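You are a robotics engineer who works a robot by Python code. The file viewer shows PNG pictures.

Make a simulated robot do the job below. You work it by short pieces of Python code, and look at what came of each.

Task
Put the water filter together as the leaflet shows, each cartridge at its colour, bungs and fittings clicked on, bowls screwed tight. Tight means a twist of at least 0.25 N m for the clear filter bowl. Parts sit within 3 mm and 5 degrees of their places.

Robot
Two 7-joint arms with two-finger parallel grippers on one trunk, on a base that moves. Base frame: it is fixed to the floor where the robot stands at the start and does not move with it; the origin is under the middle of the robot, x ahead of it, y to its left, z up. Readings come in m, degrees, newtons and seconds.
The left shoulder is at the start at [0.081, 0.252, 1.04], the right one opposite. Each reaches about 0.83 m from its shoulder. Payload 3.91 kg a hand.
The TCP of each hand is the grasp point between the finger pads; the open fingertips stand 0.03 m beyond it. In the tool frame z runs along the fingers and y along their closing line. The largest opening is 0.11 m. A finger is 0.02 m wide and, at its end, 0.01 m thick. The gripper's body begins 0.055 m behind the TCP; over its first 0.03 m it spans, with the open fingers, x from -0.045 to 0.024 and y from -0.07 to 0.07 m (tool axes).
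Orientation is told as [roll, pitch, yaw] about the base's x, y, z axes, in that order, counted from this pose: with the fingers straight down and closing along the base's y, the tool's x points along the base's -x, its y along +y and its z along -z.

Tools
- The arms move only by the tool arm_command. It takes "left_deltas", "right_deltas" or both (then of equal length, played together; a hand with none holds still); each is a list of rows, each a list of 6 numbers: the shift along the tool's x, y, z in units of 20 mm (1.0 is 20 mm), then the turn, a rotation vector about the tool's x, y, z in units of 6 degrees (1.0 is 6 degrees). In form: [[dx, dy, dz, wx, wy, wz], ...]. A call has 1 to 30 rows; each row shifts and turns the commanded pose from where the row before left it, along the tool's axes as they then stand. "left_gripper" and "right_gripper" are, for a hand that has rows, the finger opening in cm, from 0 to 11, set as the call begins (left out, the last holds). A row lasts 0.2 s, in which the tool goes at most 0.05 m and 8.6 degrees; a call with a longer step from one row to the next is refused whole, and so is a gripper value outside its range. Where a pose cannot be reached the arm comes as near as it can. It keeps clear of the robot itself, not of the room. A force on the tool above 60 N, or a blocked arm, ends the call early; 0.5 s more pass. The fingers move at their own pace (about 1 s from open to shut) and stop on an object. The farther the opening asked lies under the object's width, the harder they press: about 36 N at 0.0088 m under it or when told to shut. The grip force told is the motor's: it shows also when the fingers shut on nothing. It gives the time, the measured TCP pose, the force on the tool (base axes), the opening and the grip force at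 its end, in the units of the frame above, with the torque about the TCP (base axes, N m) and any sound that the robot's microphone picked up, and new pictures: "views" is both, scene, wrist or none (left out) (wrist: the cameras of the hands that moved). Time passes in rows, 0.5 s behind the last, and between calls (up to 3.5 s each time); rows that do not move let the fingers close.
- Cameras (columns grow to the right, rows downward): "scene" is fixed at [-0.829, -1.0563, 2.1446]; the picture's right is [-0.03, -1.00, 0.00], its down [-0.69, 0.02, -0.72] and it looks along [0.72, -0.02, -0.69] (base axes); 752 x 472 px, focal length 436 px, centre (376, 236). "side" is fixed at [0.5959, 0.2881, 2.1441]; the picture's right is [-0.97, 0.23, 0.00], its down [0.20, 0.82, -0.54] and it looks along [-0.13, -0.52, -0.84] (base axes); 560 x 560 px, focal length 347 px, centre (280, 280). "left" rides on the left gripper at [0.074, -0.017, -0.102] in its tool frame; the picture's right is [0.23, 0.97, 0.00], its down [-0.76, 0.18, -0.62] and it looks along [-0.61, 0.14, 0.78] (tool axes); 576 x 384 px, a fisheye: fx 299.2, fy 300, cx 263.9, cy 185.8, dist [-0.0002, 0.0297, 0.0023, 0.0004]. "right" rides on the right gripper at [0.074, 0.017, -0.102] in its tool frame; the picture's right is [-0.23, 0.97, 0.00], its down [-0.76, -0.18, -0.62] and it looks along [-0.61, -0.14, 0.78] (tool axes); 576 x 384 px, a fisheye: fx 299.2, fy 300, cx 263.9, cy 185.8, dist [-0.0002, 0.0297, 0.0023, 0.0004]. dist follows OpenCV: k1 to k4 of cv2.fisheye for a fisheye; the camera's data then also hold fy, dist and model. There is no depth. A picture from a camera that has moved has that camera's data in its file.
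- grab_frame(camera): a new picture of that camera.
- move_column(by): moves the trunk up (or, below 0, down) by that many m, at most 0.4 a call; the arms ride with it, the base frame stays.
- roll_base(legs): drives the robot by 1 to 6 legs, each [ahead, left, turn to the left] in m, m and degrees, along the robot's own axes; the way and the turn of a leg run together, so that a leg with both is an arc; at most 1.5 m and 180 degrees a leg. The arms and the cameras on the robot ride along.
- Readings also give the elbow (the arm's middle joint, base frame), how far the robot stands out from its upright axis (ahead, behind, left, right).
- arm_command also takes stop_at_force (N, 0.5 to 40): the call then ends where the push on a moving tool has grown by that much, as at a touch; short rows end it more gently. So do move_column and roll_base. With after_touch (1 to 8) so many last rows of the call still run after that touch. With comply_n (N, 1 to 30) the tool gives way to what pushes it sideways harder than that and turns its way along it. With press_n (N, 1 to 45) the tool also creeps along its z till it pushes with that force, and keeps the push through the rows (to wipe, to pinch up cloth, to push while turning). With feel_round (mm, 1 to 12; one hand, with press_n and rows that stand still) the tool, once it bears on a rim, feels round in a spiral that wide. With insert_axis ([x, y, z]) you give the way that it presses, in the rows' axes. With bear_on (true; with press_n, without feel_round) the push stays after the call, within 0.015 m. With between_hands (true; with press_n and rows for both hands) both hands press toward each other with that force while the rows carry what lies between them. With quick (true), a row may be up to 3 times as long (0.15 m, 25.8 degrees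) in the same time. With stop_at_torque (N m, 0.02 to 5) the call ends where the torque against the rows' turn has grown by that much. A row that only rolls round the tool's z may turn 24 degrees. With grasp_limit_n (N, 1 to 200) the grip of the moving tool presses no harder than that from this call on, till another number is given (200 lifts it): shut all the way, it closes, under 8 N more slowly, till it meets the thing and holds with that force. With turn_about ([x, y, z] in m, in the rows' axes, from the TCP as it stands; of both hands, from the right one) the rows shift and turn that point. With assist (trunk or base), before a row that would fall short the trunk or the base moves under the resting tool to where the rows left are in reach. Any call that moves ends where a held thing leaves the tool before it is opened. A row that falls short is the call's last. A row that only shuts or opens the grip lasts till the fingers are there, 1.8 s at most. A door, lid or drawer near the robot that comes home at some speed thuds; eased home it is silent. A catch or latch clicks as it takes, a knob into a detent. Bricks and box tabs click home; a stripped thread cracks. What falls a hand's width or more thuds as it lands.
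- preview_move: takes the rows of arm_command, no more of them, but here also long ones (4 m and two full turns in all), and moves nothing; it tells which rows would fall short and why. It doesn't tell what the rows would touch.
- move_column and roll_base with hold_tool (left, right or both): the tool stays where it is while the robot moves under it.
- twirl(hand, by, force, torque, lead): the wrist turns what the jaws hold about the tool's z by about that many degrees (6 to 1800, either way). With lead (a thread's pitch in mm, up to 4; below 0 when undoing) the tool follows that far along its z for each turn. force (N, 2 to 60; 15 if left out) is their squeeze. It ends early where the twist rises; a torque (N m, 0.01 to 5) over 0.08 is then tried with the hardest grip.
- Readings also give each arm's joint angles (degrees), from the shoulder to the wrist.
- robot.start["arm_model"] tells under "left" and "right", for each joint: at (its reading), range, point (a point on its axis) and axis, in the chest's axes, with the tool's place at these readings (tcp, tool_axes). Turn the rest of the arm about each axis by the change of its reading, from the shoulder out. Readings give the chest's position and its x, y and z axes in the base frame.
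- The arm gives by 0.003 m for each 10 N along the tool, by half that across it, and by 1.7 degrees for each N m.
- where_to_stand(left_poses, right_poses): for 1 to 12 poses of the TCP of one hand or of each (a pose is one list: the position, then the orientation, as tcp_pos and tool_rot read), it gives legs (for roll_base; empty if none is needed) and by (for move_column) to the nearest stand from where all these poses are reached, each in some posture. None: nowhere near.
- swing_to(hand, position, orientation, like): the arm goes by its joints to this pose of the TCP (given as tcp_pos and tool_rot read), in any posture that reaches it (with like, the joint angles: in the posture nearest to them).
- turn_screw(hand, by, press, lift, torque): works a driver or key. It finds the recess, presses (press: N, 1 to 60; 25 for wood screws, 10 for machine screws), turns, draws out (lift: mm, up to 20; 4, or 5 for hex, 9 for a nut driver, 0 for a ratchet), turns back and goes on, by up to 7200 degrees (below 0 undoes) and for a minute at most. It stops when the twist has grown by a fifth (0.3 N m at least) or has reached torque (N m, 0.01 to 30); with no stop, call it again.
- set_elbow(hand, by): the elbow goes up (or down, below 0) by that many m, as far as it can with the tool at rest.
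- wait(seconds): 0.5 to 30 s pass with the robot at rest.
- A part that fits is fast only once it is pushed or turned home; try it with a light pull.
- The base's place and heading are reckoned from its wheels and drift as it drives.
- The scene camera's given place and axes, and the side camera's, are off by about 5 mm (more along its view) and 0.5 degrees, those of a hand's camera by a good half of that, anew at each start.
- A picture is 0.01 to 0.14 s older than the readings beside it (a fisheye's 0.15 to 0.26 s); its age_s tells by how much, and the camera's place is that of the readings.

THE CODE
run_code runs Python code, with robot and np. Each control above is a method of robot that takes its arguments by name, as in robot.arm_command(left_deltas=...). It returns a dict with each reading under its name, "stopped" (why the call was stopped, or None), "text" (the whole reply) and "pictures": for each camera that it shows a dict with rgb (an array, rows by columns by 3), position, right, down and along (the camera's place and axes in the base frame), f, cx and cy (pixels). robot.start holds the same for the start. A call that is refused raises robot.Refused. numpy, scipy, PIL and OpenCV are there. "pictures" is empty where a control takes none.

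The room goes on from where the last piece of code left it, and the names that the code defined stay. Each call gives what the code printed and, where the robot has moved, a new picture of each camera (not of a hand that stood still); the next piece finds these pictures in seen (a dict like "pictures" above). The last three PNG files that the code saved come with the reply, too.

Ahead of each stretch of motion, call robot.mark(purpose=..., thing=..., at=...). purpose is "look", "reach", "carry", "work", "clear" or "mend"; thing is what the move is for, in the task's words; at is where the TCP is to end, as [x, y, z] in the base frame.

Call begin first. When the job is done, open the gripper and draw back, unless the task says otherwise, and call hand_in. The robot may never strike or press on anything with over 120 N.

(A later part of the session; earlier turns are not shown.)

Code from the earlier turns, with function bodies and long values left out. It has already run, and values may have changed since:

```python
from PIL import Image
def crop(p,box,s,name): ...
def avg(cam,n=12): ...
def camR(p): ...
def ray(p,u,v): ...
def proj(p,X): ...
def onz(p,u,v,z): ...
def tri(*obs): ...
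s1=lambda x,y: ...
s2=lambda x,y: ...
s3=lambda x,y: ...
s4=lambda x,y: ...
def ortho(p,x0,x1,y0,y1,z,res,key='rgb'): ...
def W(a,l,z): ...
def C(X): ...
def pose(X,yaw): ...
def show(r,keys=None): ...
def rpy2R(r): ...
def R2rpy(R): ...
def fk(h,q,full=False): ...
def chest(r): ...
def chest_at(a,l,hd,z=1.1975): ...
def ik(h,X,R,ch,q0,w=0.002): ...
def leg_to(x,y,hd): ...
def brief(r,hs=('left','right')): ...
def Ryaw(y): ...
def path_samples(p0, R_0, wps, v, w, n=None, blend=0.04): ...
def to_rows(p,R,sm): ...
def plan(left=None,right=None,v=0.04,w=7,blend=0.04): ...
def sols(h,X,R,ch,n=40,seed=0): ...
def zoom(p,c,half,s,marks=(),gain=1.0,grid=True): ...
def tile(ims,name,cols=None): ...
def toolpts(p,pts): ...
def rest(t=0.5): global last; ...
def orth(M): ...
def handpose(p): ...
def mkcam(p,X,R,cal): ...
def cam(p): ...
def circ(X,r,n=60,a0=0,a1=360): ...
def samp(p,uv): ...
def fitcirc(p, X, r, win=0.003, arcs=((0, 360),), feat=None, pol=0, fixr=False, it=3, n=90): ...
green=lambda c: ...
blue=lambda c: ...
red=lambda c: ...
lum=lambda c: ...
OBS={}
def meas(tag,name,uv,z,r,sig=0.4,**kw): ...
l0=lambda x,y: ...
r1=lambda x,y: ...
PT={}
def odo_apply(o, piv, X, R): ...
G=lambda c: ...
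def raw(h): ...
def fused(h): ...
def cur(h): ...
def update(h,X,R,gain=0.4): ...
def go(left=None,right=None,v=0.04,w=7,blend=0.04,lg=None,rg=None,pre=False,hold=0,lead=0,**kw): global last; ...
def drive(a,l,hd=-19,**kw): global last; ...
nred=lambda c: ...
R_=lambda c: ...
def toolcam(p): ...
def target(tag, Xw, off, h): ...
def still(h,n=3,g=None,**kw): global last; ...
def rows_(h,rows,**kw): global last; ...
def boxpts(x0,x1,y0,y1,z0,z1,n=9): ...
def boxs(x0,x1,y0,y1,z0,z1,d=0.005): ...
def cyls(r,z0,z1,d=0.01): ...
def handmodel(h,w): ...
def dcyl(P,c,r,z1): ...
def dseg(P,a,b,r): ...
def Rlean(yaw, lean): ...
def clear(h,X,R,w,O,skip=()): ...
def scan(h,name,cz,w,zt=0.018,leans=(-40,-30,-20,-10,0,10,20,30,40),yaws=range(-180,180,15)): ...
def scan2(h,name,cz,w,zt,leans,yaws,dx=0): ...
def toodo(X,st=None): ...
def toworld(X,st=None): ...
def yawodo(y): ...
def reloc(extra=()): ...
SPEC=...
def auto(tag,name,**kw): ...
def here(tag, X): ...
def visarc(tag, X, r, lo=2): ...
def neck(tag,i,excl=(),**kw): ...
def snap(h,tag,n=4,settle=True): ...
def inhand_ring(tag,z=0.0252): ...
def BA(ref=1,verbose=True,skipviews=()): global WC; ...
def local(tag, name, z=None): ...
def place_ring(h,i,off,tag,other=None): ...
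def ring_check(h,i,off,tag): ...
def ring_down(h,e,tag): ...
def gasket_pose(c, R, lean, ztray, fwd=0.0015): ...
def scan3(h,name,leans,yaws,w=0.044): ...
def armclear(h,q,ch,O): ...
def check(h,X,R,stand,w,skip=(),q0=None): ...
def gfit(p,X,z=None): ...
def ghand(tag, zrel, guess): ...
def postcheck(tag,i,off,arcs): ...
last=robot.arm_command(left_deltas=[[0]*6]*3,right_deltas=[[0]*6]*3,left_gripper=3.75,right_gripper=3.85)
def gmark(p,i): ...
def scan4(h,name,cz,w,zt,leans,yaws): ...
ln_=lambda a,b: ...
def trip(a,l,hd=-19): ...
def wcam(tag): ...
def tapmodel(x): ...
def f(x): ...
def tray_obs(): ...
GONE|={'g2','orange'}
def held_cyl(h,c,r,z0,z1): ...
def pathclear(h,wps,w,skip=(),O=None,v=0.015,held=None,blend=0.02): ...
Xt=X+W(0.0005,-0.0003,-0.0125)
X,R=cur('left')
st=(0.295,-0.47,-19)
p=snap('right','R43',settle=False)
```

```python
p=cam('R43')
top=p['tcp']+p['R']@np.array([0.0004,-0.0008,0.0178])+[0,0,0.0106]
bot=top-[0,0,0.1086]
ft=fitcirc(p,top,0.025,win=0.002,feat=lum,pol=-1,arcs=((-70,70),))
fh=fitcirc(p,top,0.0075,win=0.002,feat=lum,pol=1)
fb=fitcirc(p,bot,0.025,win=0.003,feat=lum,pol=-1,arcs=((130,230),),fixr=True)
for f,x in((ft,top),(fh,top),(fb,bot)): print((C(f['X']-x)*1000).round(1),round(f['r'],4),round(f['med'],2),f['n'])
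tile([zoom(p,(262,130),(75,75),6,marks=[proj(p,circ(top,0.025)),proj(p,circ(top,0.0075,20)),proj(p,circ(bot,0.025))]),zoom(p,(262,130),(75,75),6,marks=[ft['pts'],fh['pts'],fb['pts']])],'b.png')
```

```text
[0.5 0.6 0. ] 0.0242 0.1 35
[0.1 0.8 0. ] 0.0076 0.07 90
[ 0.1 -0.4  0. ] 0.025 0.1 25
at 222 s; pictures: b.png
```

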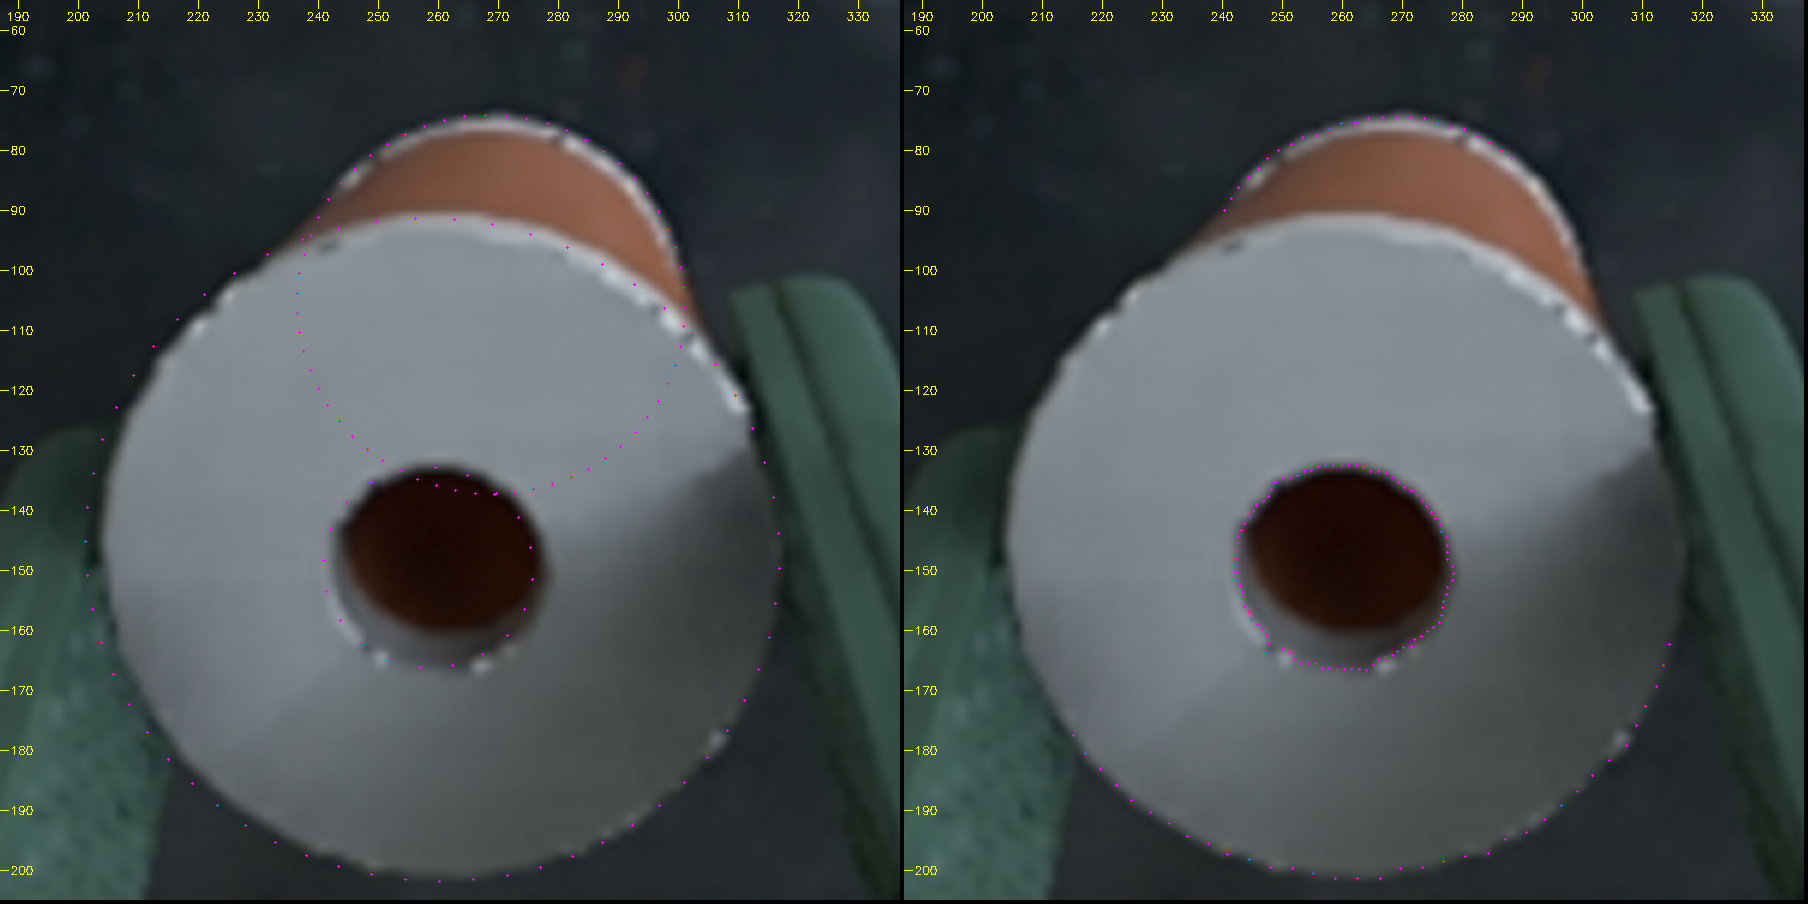

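```python
p=cam('R43')
TOPo=p['R'].T@(fh['X']-p['tcp']); BOTo=p['R'].T@(fh['X']-[0,0,0.1086]+W(0,-0.0005,0)-p['tcp']); print(TOPo,BOTo)
Rr=Rlean(-19,-14)
P3=toodo(PT['p3']); Xr=np.r_[P3[:2],0.9153+0.012]-Rr@BOTo; print(C(Xr))
Xl,Rl=cur('left'); Rl2=Ryaw(31)
lw=[(Xl+[0,0,0.045],Rl),(W(0.70,0.45,1.08),Rl2)]
X0,R_0=cur('right')
rw=[(Xr+W(0,-0.05,0.03),Rr),(Xr,Rr)]
go(left=lw,right=rw,v=0.03,pre=True)
check('right',toworld(Xr),Rr,(0.27,0.12,-19),0.05)
```

```text
[ 0.0028 -0.      0.0075] [-0.0234 -0.0002  0.1129]
[0.6188 0.2096 1.0425]
15 rows: every row is in reach
right (0.27, 0.12, -19) q [112.  -1. -85.  91. -75.  94. -87.] err 0.0000 0.0 margin 21 hand (0.548, 'bowl1') arm (0.302, 'bowl1')
at 222 s; pictures: scene, side
```

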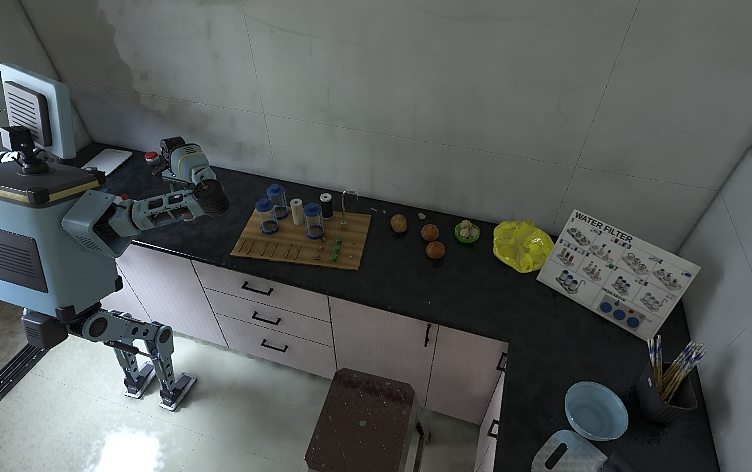

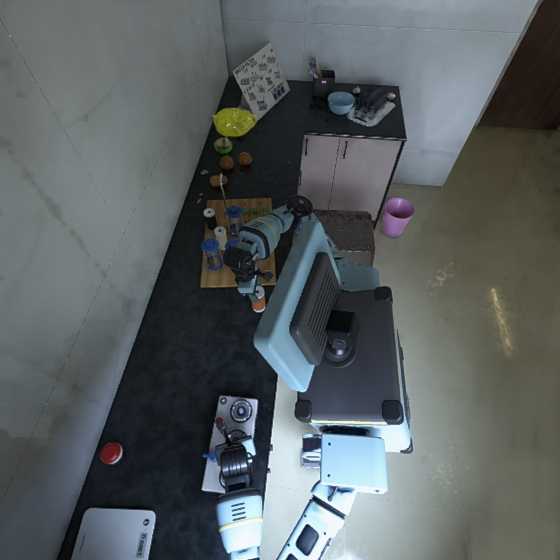

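```python
def handgap(lw,rw,v=0.03,w=7,blend=0.04,wl=0.06,wr=0.06):
    n=max(path_samples(*cur('left'),lw,v,w),path_samples(*cur('right'),rw,v,w))
    A=path_samples(*cur('left'),lw,v,w,n,blend); B=path_samples(*cur('right'),rw,v,w,n,blend)
    from scipy.spatial import cKDTree
    ML=np.vstack(handmodel('left',wl)); MR=np.vstack(handmodel('right',wr))
    return [round(float(cKDTree(a[0]+ML@a[1].T).query(b[0]+MR@b[1].T)[0].min()),3) for a,b in zip(A,B)]
g=handgap(lw,rw); print(g)
if min(g)>0.04:
    robot.mark(purpose='carry',thing='orange cartridge',at=[float(x) for x in Xr])
    r=go(left=lw,right=rw,v=0.03)
    print(r.get('left_elbow'),C(r['left_elbow']) if 'left_elbow' in r else None)
    p=snap('right','R44')
    N=toodo(PT['n3'])
    tile([zoom(p,(262,120),(90,90),5,marks=[proj(p,circ(N,0.032)),proj(p,circ(N,0.0283)),proj(p,circ(p['tcp']+p['R']@BOTo,0.0244))])],'b.png')
```

```text
[0.36, 0.333, 0.307, 0.282, 0.26, 0.239, 0.219, 0.196, 0.174, 0.153, 0.133, 0.114, 0.099, 0.087, 0.081]
t 225.8 stopped: None base [0.2881, 0.0194, -17.5] chest z 1.2018
  left C [0.7015 0.4496 1.0793] rot [0.1, -0.1, 30.7] F [0.1, -0.6, -0.1] T [0.0, -0.03, 0.02] w 0.0384 gf 0.2 q [121.6, 63.0, -90.5, 111.4, -81.8, 97.1, -82.9]
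  right C [0.6187 0.211  1.0419] rot [-0.1, 14.0, -18.9] F [-0.6, -0.8, -2.1] T [0.0, 0.01, 0.02] w 0.0482 gf 35.4 q [117.3, -0.4, -91.9, 90.9, -69.1, 87.6, -88.1]
  * left joints allow a turn about the tool's z of [90.0, -250.0]
  * right joints allow a turn about the tool's z of [220.0, -80.0]
  * stops so far 1
  err left [ 1.4 -0.3 -0.4] mm [ 0.09 -0.06 -0.37]
  err right [-0.3  1.5 -0.6] mm [-0.13 -0.01  0.11]
[0.6599, 0.4638, 1.2289] [0.4729 0.6534 1.2289]
at 226 s; pictures: scene, right, left, side, b.png
```

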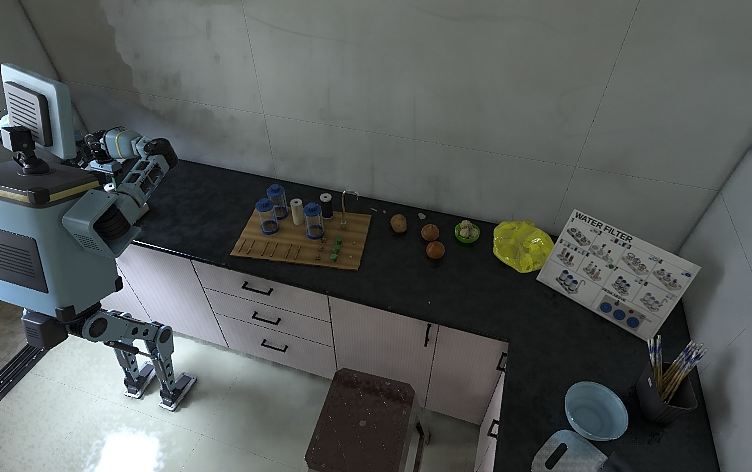

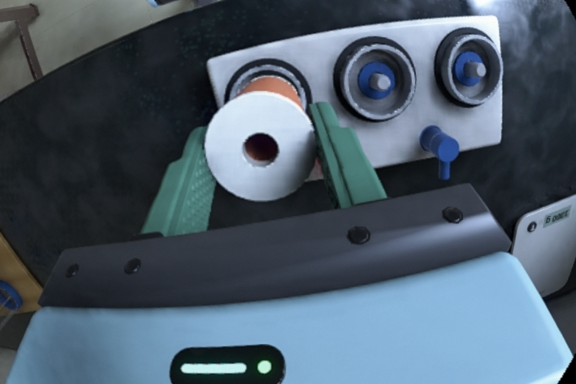

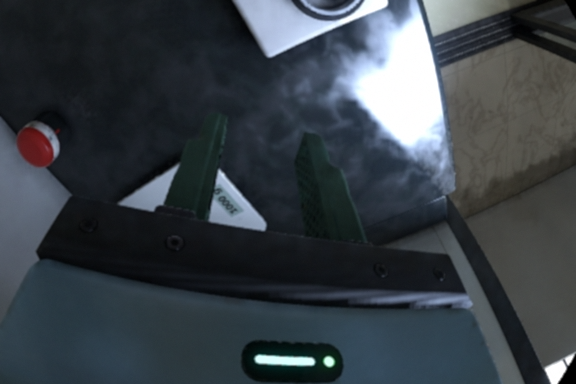

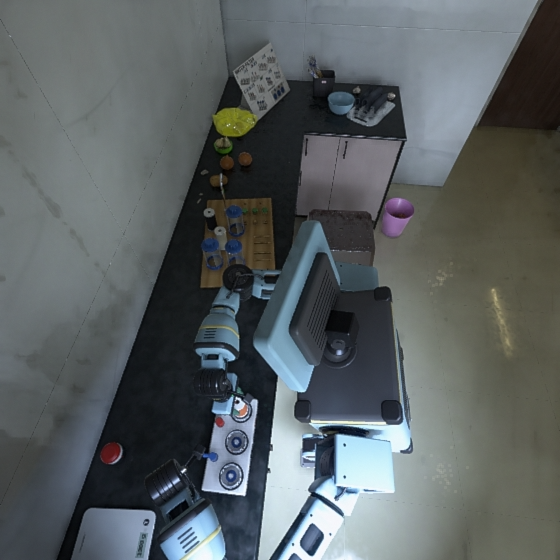

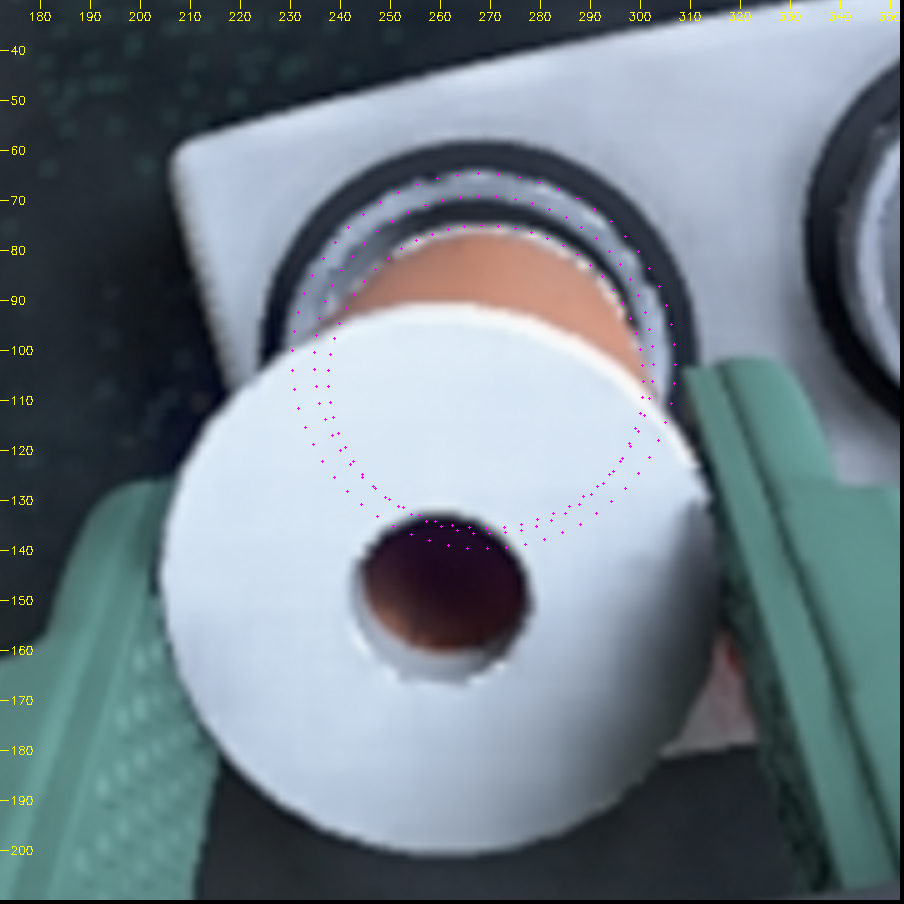

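```python
p=cam('R44'); N=toodo(PT['n3'])
B=p['tcp']+p['R']@BOTo
f1=fitcirc(p,N,0.0283,win=0.002,feat=lum,pol=1,arcs=((110,250),),fixr=True)
f2=fitcirc(p,N,0.032,win=0.002,feat=lum,pol=-1,arcs=((105,255),),fixr=True)
f3=fitcirc(p,[*N[:2],0.895],0.0385,win=0.002,feat=lum,pol=1,arcs=((105,255),))
fb=fitcirc(p,B,0.0244,win=0.002,feat=lum,pol=-1,arcs=((125,235),),fixr=True)
for f in(f1,f2,f3,fb): print((C(f['X']-B)*1000).round(1),round(f['r'],4),round(f['med'],2),f['n'])
print('map',(C(N-B)*1000).round(1))
ims=[zoom(p,(266,95),(55,45),8,marks=[f1['pts'],f2['pts'],f3['pts'],fb['pts']])]
for i in(1,2):
    Ni=toodo(PT['n%d'%i]); f=fitcirc(p,Ni,0.032,win=0.002,feat=lum,pol=-1,arcs=((0,360),)); print(i,(C(f['X']-Ni)*1000).round(1),round(f['r'],4),round(f['med'],2))
ims.append(zoom(p,(420,80),(95,60),5,marks=gmark(p,1)+gmark(p,2)))
tile(ims,'b.png')
```

```text
[  0.   -2.6 -18.3] 0.0283 0.17 31
[ -0.3  -2.2 -18.3] 0.032 0.18 37
[  0.8  -2.9 -31.2] 0.0386 0.07 37
[-0.5 -0.2  0. ] 0.0244 0.09 23
map [  0.   -1.2 -18.3]
1 [ 0.3 -1.3  0. ] 0.032 0.18
2 [ 0.2 -1.7  0. ] 0.032 0.2
at 226 s; pictures: b.png
```

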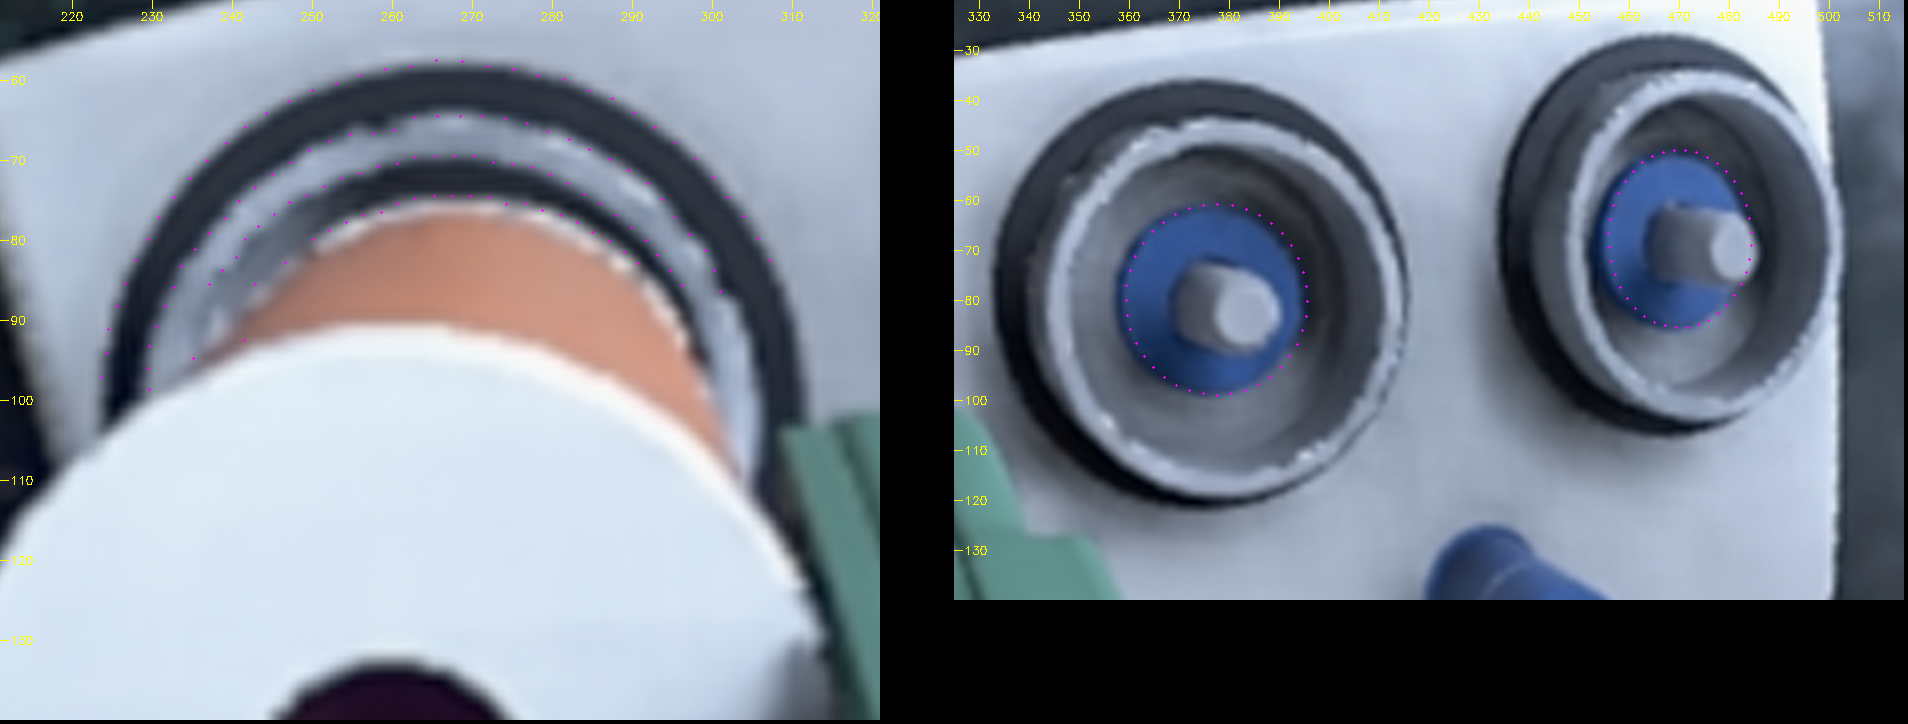

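```python
X,R=cur('right'); X1=X+W(0.0003,-0.0023,-0.006); X2=X1+[0,0,-0.028]
robot.mark(purpose='carry',thing='orange cartridge',at=[float(x) for x in X2+[0,0,0.004]])
r=go(right=[(X1,R),(X2,R)],v=0.003,blend=0.002,stop_at_force=5)
p=snap('right','R45'); print(C(p['tcp']+p['R']@BOTo))
tile([zoom(p,(262,120),(90,90),5,marks=[proj(p,circ(p['tcp']+p['R']@TOPo,0.0244)),proj(p,circ(p['tcp']+p['R']@BOTo,0.0244))])],'b.png')
```

```text
t 229.4 stopped: stopped in row 13 (right hand): the force on the tool changed by as much as was asked; the commanded pose now lies on the row's line, as far along as the tool got base [0.2882, 0.0194, -17.5] chest z 1.2018
  right C [0.6175 0.2078 1.0118] rot [-0.1, 14.0, -18.9] F [-0.3, 0.3, -2.1] T [0.0, 0.01, 0.0] w 0.0482 gf 36.4 q [114.7, 0.0, -94.0, 91.6, -71.8, 85.5, -88.4]
  * right joints allow a turn about the tool's z of [240.0, -80.0]
  * stops so far 1
  * stopped in row 13 (right hand) the force on the tool changed by as much as was asked; the commanded pose now lies on the row's line, as far along as the tool got
  err right [-1.3 -0.4  3.9] mm [-0.06  0.08  0.08]
[0.6129 0.2071 0.8971]
at 230 s; pictures: scene, right, side, b.png
```

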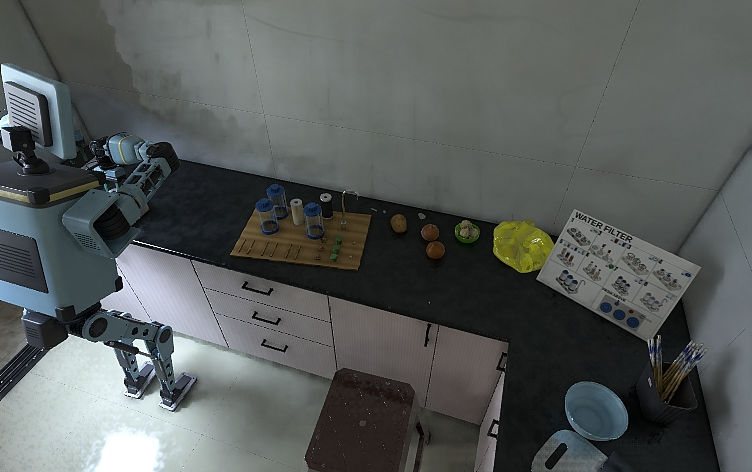

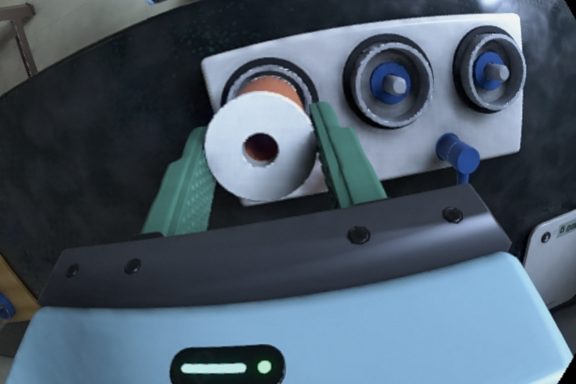

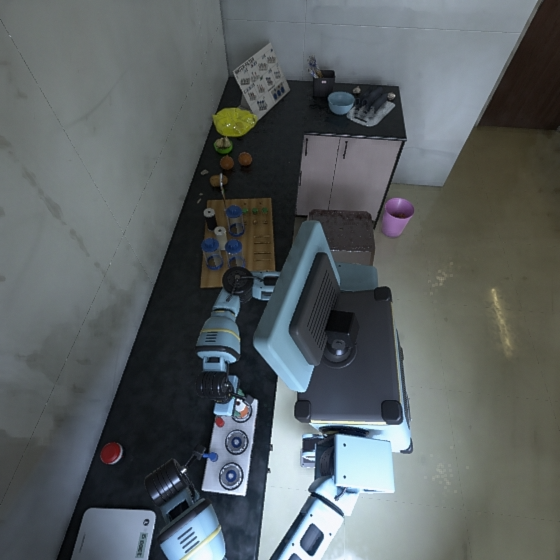

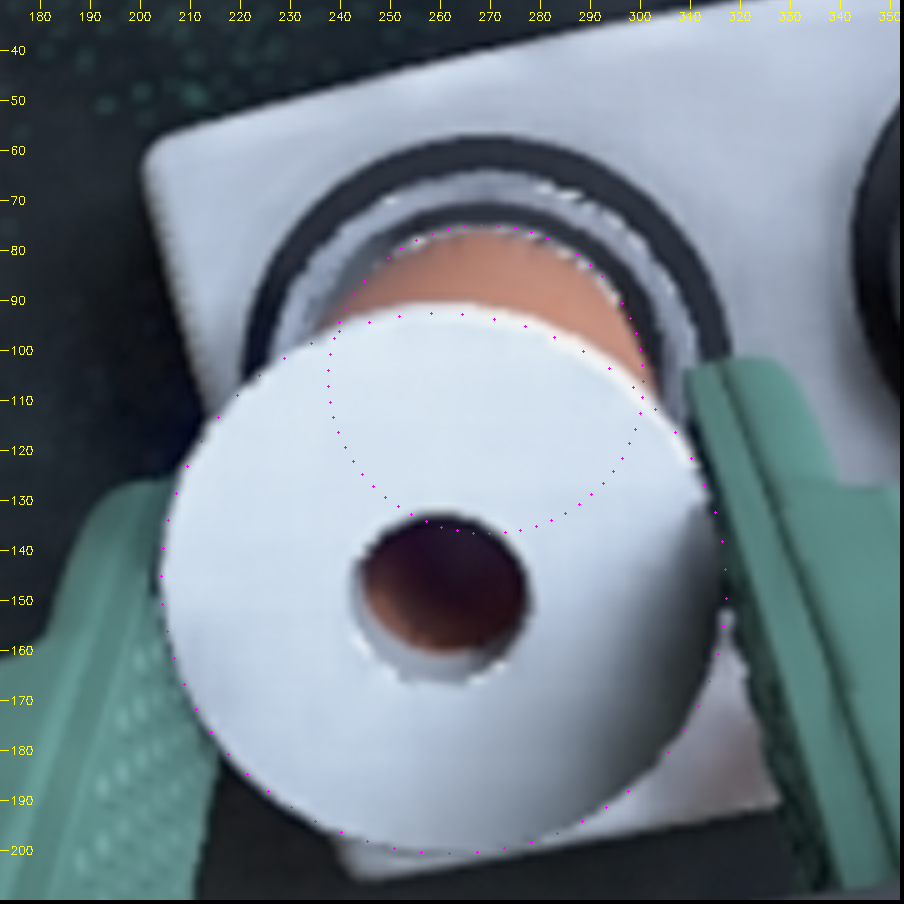

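```python
X,R=cur('right')
st=(0.295,-0.47)
RB=Ryaw(-19-15)
Xh=toodo(W(0.8907-st[0]+0.272-0.02,-0.6278-st[1]+0.12,1.115))
rw=[(X+[0,0,0.055],R),(Xh,RB)]
go(right=rw,pre=True)
robot.mark(purpose='clear',thing='orange cartridge',at=[float(x) for x in Xh])
r=go(right=rw,rg=7.0,lead=2,v=0.035)
```

```text
12 rows: every row is in reach
t 233.6 stopped: None base [0.2881, 0.0194, -17.5] chest z 1.2026
  right C [ 0.8482 -0.0346  1.1137] rot [0.4, 0.0, -34.1] F [0.1, -0.5, 0.0] T [-0.01, -0.01, 0.02] w 0.0703 gf 0.1 q [122.7, 25.3, -91.7, 72.2, -80.2, 96.5, -116.1]
  * right joints allow a turn about the tool's z of [300.0, -50.0]
  * stops so far 1
  err right [-0.7 -0.5 -0.8] mm [ 0.34 -0.23 -0.07]
at 234 s; pictures: scene, right, side
```

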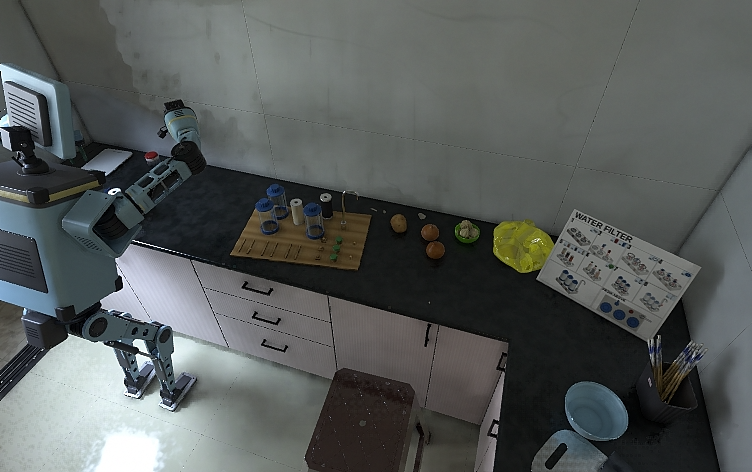

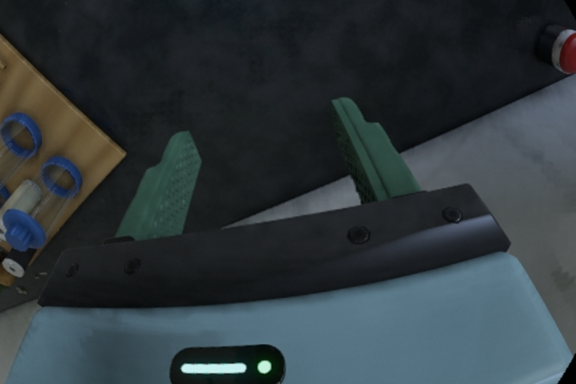

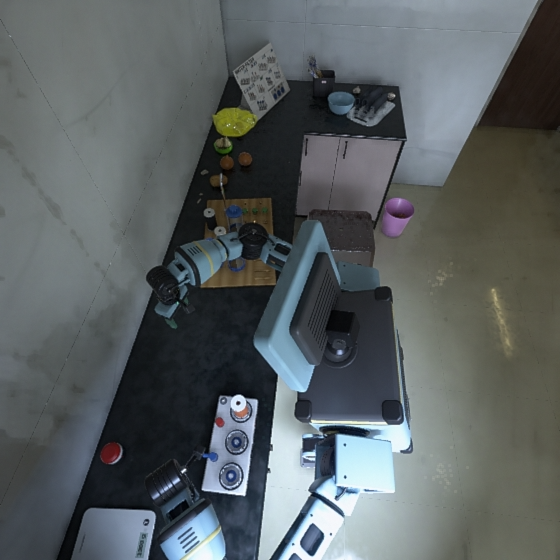

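```python
robot.mark(purpose='reach',thing='black cartridge',at=[float(x) for x in toodo(np.r_[PT['black'][:2],1.115])])
trip(0.295,-0.47)
p=snap('right','R46'); q=snap('left','L38')
print({k:SPEC[k] for k in SPEC})
mk=[proj(p,circ(toodo(PT['black']),0.0245)),proj(p,circ(toodo(PT['cream']),0.0245)),proj(p,circ(toodo(PT['bowl3']),0.019))]
tile([zoom(p,(288,130),(200,130),3,marks=mk,gain=1.4)],'b.png')
```

```text
leg [ 0.028 -0.594  0.033]
t 239.2 stopped: None base [0.1383, -0.5367, -17.1] chest z 1.2025
  left C [ 0.7392 -0.1257  1.0795] rot [0.0, -0.2, 30.9] F [0.3, 0.3, -0.3] T [0.0, 0.0, -0.02] w 0.0384 gf 0.1 q [121.4, 62.9, -90.6, 111.4, -82.0, 96.9, -82.8]
  right C [ 0.8907 -0.6083  1.113 ] rot [0.5, 0.1, -33.8] F [1.1, 0.5, -0.1] T [-0.02, -0.01, 0.01] w 0.0703 gf 0.0 q [122.7, 25.3, -91.7, 72.3, -80.2, 96.5, -116.0]
  * stops so far 1
predicted ODO [-0.0099  0.0147 -0.0268]
{'b': {'r': 0.0137, 'win': 0.0012, 'feat': <function <lambda> at 0x7fe10c68f6a0>, 'pol': -1}, 'r': {'r': 0.0395, 'win': 0.002, 'feat': <function <lambda> at 0x7fe10c68dc60>, 'pol': 1}, 'g': {'r': 0.017, 'win': 0.002, 'feat': <function <lambda> at 0x7fe10c68db20>, 'pol': -1, 'sig': 0.6}, 'x': {'r': 0.005, 'win': 0.0015, 'feat': <function <lambda> at 0x7fe10c68dc60>, 'pol': -1, 'sig': 0.7}, 'n': {'r': 0.0285, 'win': 0.0015, 'feat': <function <lambda> at 0x7fe10c68dc60>, 'pol': 1, 'sig': 0.5}, 'sred': {'r': 0.0132, 'win': 0.0015, 'feat': <function <lambda> at 0x7fe10c68f6a0>, 'pol': 1}, 'sgrey': {'r': 0.0132, 'win': 0.0015, 'feat': <function <lambda> at 0x7fe10c68dc60>, 'pol': 1}, 'cream': {'r': 0.007, 'win': 0.002, 'feat': <function <lambda> at 0x7fe10c68dc60>, 'pol': 1, 'sig': 0.5}, 'black': {'r': 0.007, 'win': 0.002, 'feat': <function <lambda> at 0x7fe10c68dc60>, 'pol': 1, 'sig': 0.5}, 'orange':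 {'r': 0.007, 'win': 0.002, 'feat': <function <lambda> at 0x7fe10c68dc60>, 'pol': 1, 'sig': 0.5}}
at 240 s; pictures: scene, right, left, side, b.png
```

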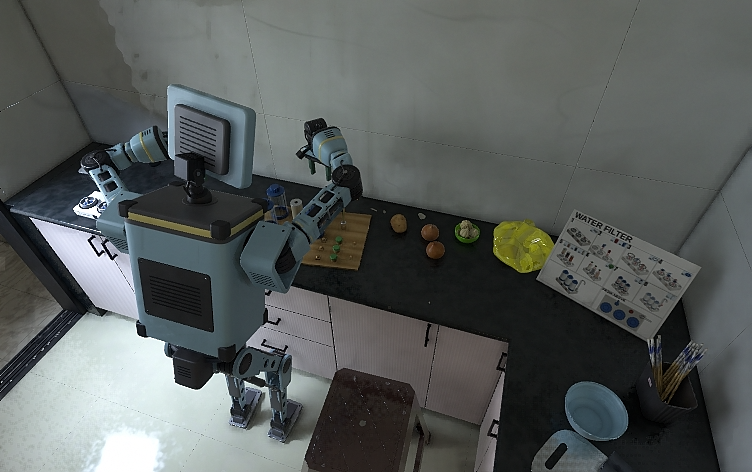

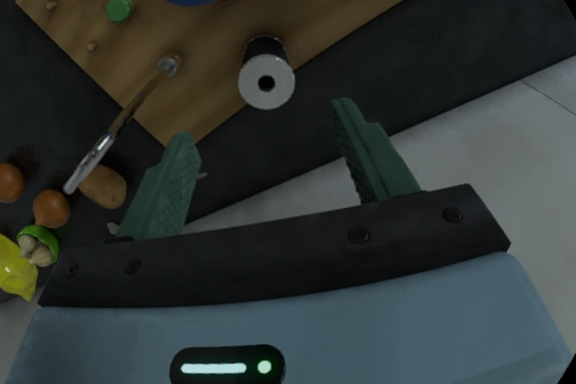

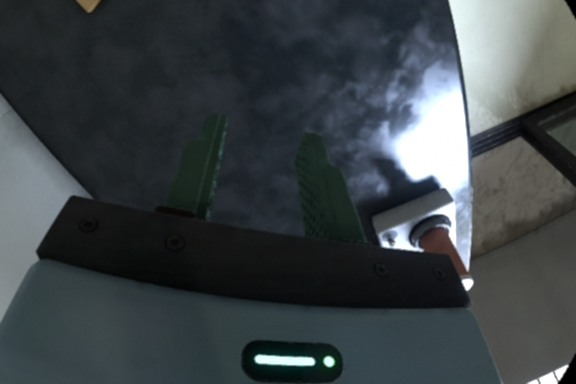

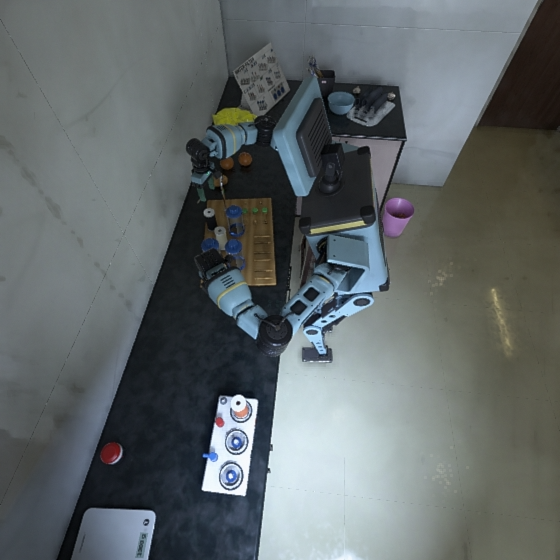

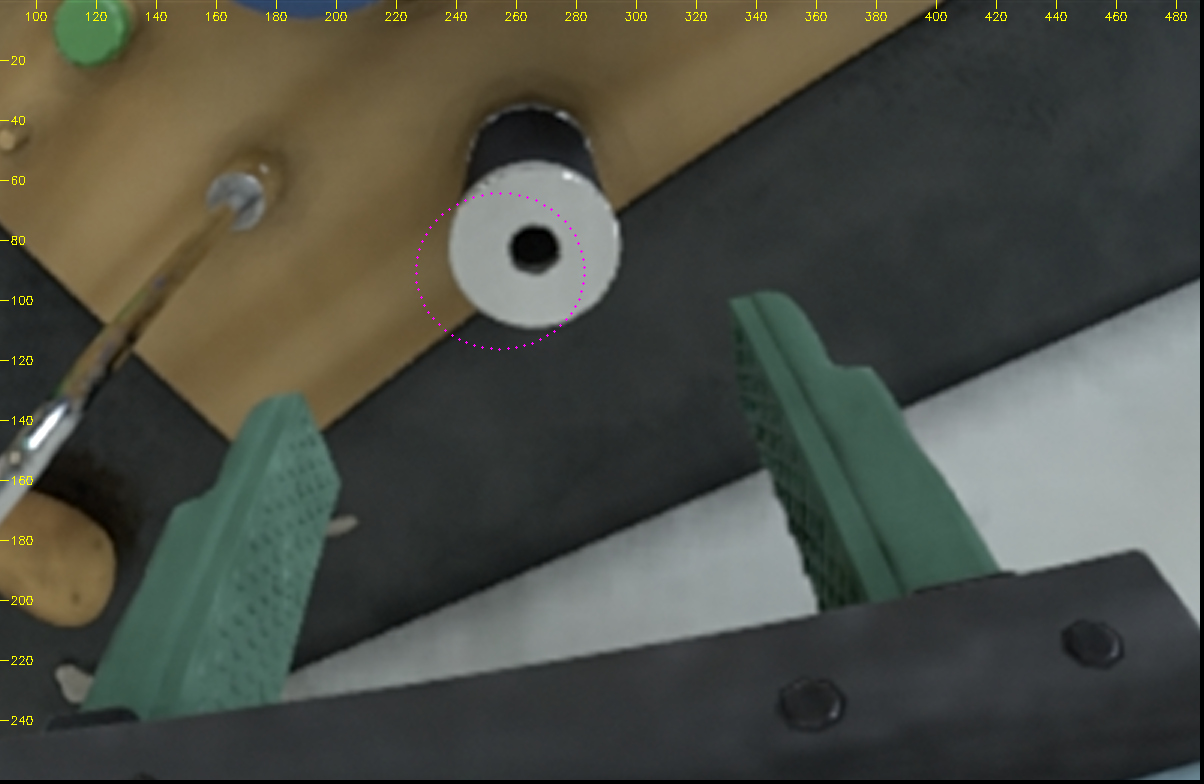

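```python
reloc([('R46','black',266,83),('R46','b3',118,10)])
ims=[auto('R46','black'),auto('R46','b3',arcs=((-110,110),))]
reloc()
print(C(toworld(np.r_[last['robot x, y, heading'][:2],0])))
tile(ims,'b.png')
Xb=local('R46','black'); print(C(Xb))
X,R=cur('right')
RB=Ryaw(-34)
rw=[(np.r_[Xb[:2],1.07],RB),(np.r_[Xb[:2],1.012],RB)]
print(pathclear('right',rw,0.07,skip=('black',)))
```

```text
ODO 11 [-0.012   0.0036 -0.029 ] res [('R46', 'black', [0.4, 0.3]), ('R46', 'b3', [-0.7, -0.2])]
R46 black C [ 0.9075 -0.6102  0.9675] r 0.0074 med 0.13 n 90
R46 b3 C [ 0.7681 -0.722   0.8817] r 0.0138 med 0.23 n 54
ODO 11 [-0.0137  0.0009 -0.0235] res [('R46', 'black', [0.1, 0.0]), ('R46', 'b3', [-0.1, 0.0])]
[ 0.2922 -0.4659  0.    ]
[ 0.9075 -0.6102  0.9675]
((0.0497, 'tap'), None)
at 240 s; pictures: b.png
```

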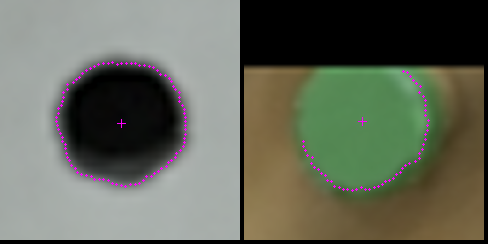

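```python
Xg=np.r_[Xb[:2],0.966]
rw=[(np.r_[Xb[:2],1.06],RB),(Xg,RB)]
robot.mark(purpose='reach',thing='black cartridge',at=[float(x) for x in Xg])
r=go(right=rw,v=0.025)
p=snap('right','R47')
im=meas('R47','black',proj(p,toodo(PT['black'])),0.9676,0.0074,win=0.002,feat=lum,pol=1)
Xb2=onz(p,*OBS['R47','black'][:2],0.9676); print('in tool',(p['R'].T@(Xb2-p['tcp'])*1000).round(1))
f=fitcirc(p,Xb2,0.0244,win=0.002,feat=lum,pol=-1,arcs=((-70,70),)); print(f['r'])
```

```text
t 242.2 stopped: None base [0.1383, -0.5366, -17.1] chest z 1.2023
  right C [ 0.9062 -0.612   0.9658] rot [-0.1, -0.3, -33.9] F [0.3, -0.1, -0.1] T [0.01, -0.03, 0.0] w 0.0703 gf 0.2 q [109.5, 24.7, -96.0, 70.5, -88.8, 83.8, -117.6]
  * right joints allow a turn about the tool's z of [290.0, -50.0]
  * stops so far 1
  err right [-0.6 -1.5  0. ] mm [-0.22 -0.12  0.2 ]
R47 black C [ 0.9073 -0.6113  0.9676] r 0.0076 med 0.12 n 90
in tool [-0.1  0.3 -1.8]
0.024294051219782092
at 243 s; pictures: scene, right, side
```

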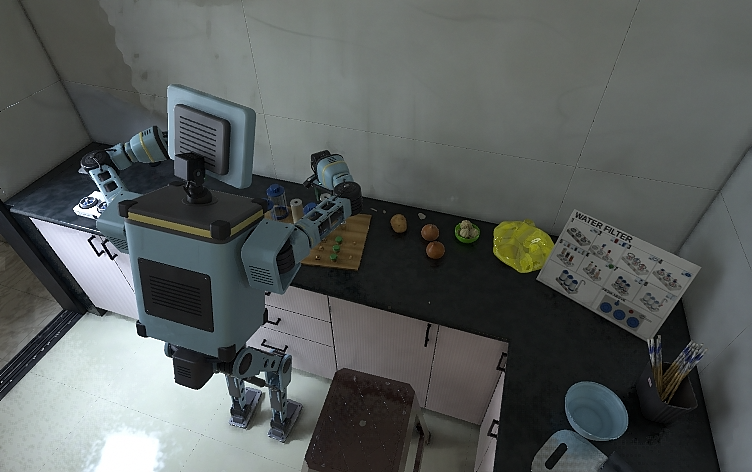

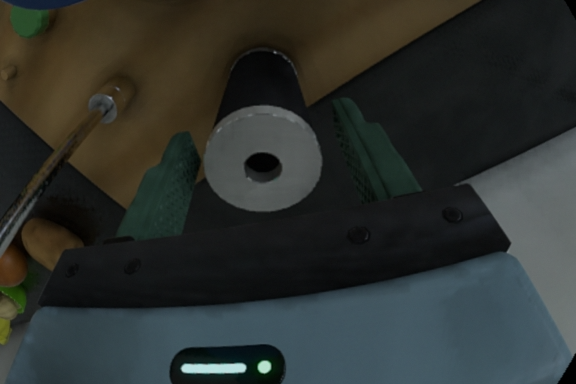

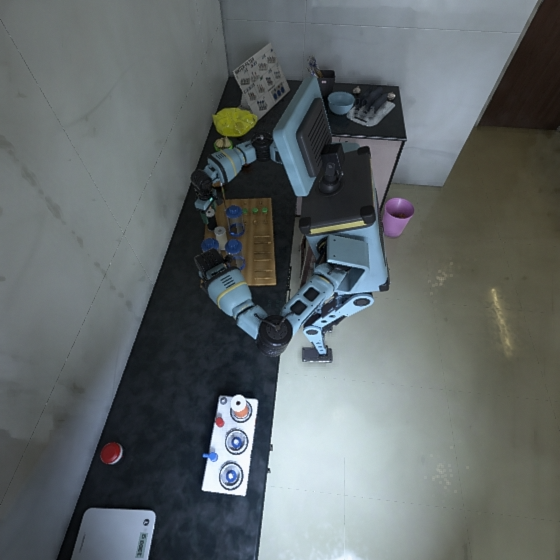

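```python
still('right',1,g=0)
p=snap('right','R48')
im=meas('R48','black',proj(p,Xb2),0.9676,0.0074,win=0.002,feat=lum,pol=1)
Xb3=onz(p,*OBS['R48','black'][:2],0.9676); TOPk=p['R'].T@(Xb3-p['tcp']); BOTk=p['R'].T@(Xb3-[0,0,0.1086]-p['tcp']); print(TOPk,BOTk)
del OBS['R48','black']
GONE.add('black')
X,R=cur('right')
rw=[(X+[0,0,0.17],R),(toodo(W(0.66,-0.77,1.14)),R)]
Xc=toodo(PT['cream']); Xl,Rl=cur('left'); Rl=Ryaw(31)
lw=[(np.r_[Xc[:2],1.085]+W(0,0.06,0),Rl),(np.r_[Xc[:2],1.062],Rl)]
print(handgap(lw,rw,v=0.035,wl=0.07,wr=0.05))
print(pathclear('right',rw,0.05,held=held_cyl('right',Xb3,0.025,0.859,0.968)),pathclear('left',lw,0.07))
go(left=lw,right=rw,v=0.035,pre=True)
```

```text
t 243.7 stopped: None base [0.1383, -0.5366, -17.1] chest z 1.2023
  right C [ 0.9064 -0.6116  0.9656] rot [-0.1, -0.3, -33.9] F [0.7, 0.2, 0.1] T [-0.05, 0.0, 0.01] w 0.0483 gf 35.4 q [109.5, 24.6, -96.0, 70.4, -88.8, 83.8, -117.6]
  * left_mean force [-0.21, -0.03, -0.31]
  * right_mean force [0.34, 0.07, -0.1]
  * right joints allow a turn about the tool's z of [290.0, -50.0]
  * stops so far 1
R48 black C [ 0.9073 -0.6114  0.9676] r 0.0076 med 0.12 n 90
[-0.0001 -0.0001 -0.0018] [0.0003 0.0002 0.1068]
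[0.334, 0.304, 0.273, 0.244, 0.215, 0.188, 0.166, 0.152, 0.146, 0.131, 0.124, 0.123, 0.121, 0.121, 0.122]
((0.0441, 'bowl3'), (0.0292, 'bowl3')) ((0.0377, 'bowl2'), None)
15 rows: every row is in reach
at 244 s; pictures: scene, right, side
```

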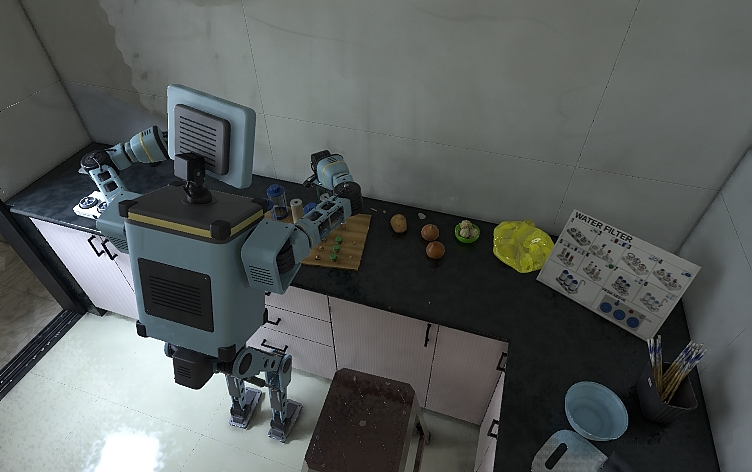

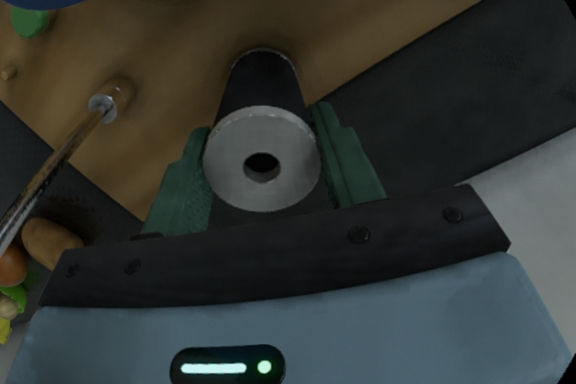

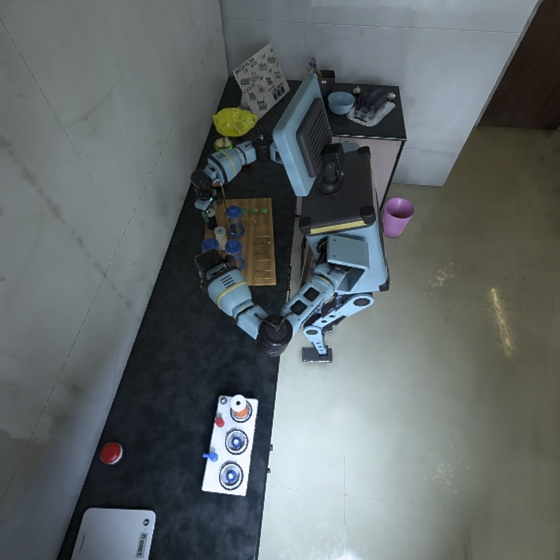

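```python
robot.mark(purpose='reach',thing='cream cartridge',at=[float(x) for x in lw[-1][0]])
r=go(left=lw,right=rw,v=0.032,lg=7.0)
p=snap('left','L39')
im=auto('L39','cream'); reloc()
Xc=local('L39','cream'); print(C(Xc),C(cur('left')[0]))
lw=[(np.r_[Xc[:2],1.04],Rl),(np.r_[Xc[:2],0.968],Rl)]
print(pathclear('left',lw,0.07,skip=('cream',)))
tile([im],'b.png')
```

```text
t 247.9 stopped: None base [0.1383, -0.5366, -17.1] chest z 1.2027
  left C [ 0.8359 -0.5057  1.0605] rot [0.0, -0.2, 30.9] F [0.5, -0.7, 0.7] T [0.0, -0.01, 0.01] w 0.0704 gf 0.0 q [117.6, -2.3, -91.6, 63.5, -82.6, 91.8, -66.0]
  right C [ 0.6798 -0.7567  1.1401] rot [-0.1, -0.3, -33.9] F [0.1, -0.2, -0.2] T [-0.03, 0.0, 0.0] w 0.0483 gf 35.9 q [129.4, 67.4, -85.6, 125.2, -71.1, 103.5, -103.2]
  * left joints allow a turn about the tool's z of [100.0, -240.0]
  * right joints allow a turn about the tool's z of [280.0, -70.0]
  * stops so far 1
  err left [ 0.4  0.5 -1.7] mm [ 0.11 -0.1  -0.05]
  err right [-0.6  0.7  0.3] mm [-0.14 -0.12  0.12]
L39 cream C [ 0.8334 -0.5063  0.9676] r 0.0075 med 0.13 n 90
ODO 11 [-0.0132  0.0014 -0.023 ] res [('R46', 'black', [-1.1, 0.1]), ('R46', 'b3', [-0.8, 0.1]), ('R47', 'black', [0.3, -0.4]), ('L39', 'cream', [-2.1, 0.1])]
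[ 0.8336 -0.5062  0.9688] [ 0.8352 -0.5059  1.0613]
((0.0232, 'bowl2'), None)
at 248 s; pictures: scene, right, left, side, b.png
```

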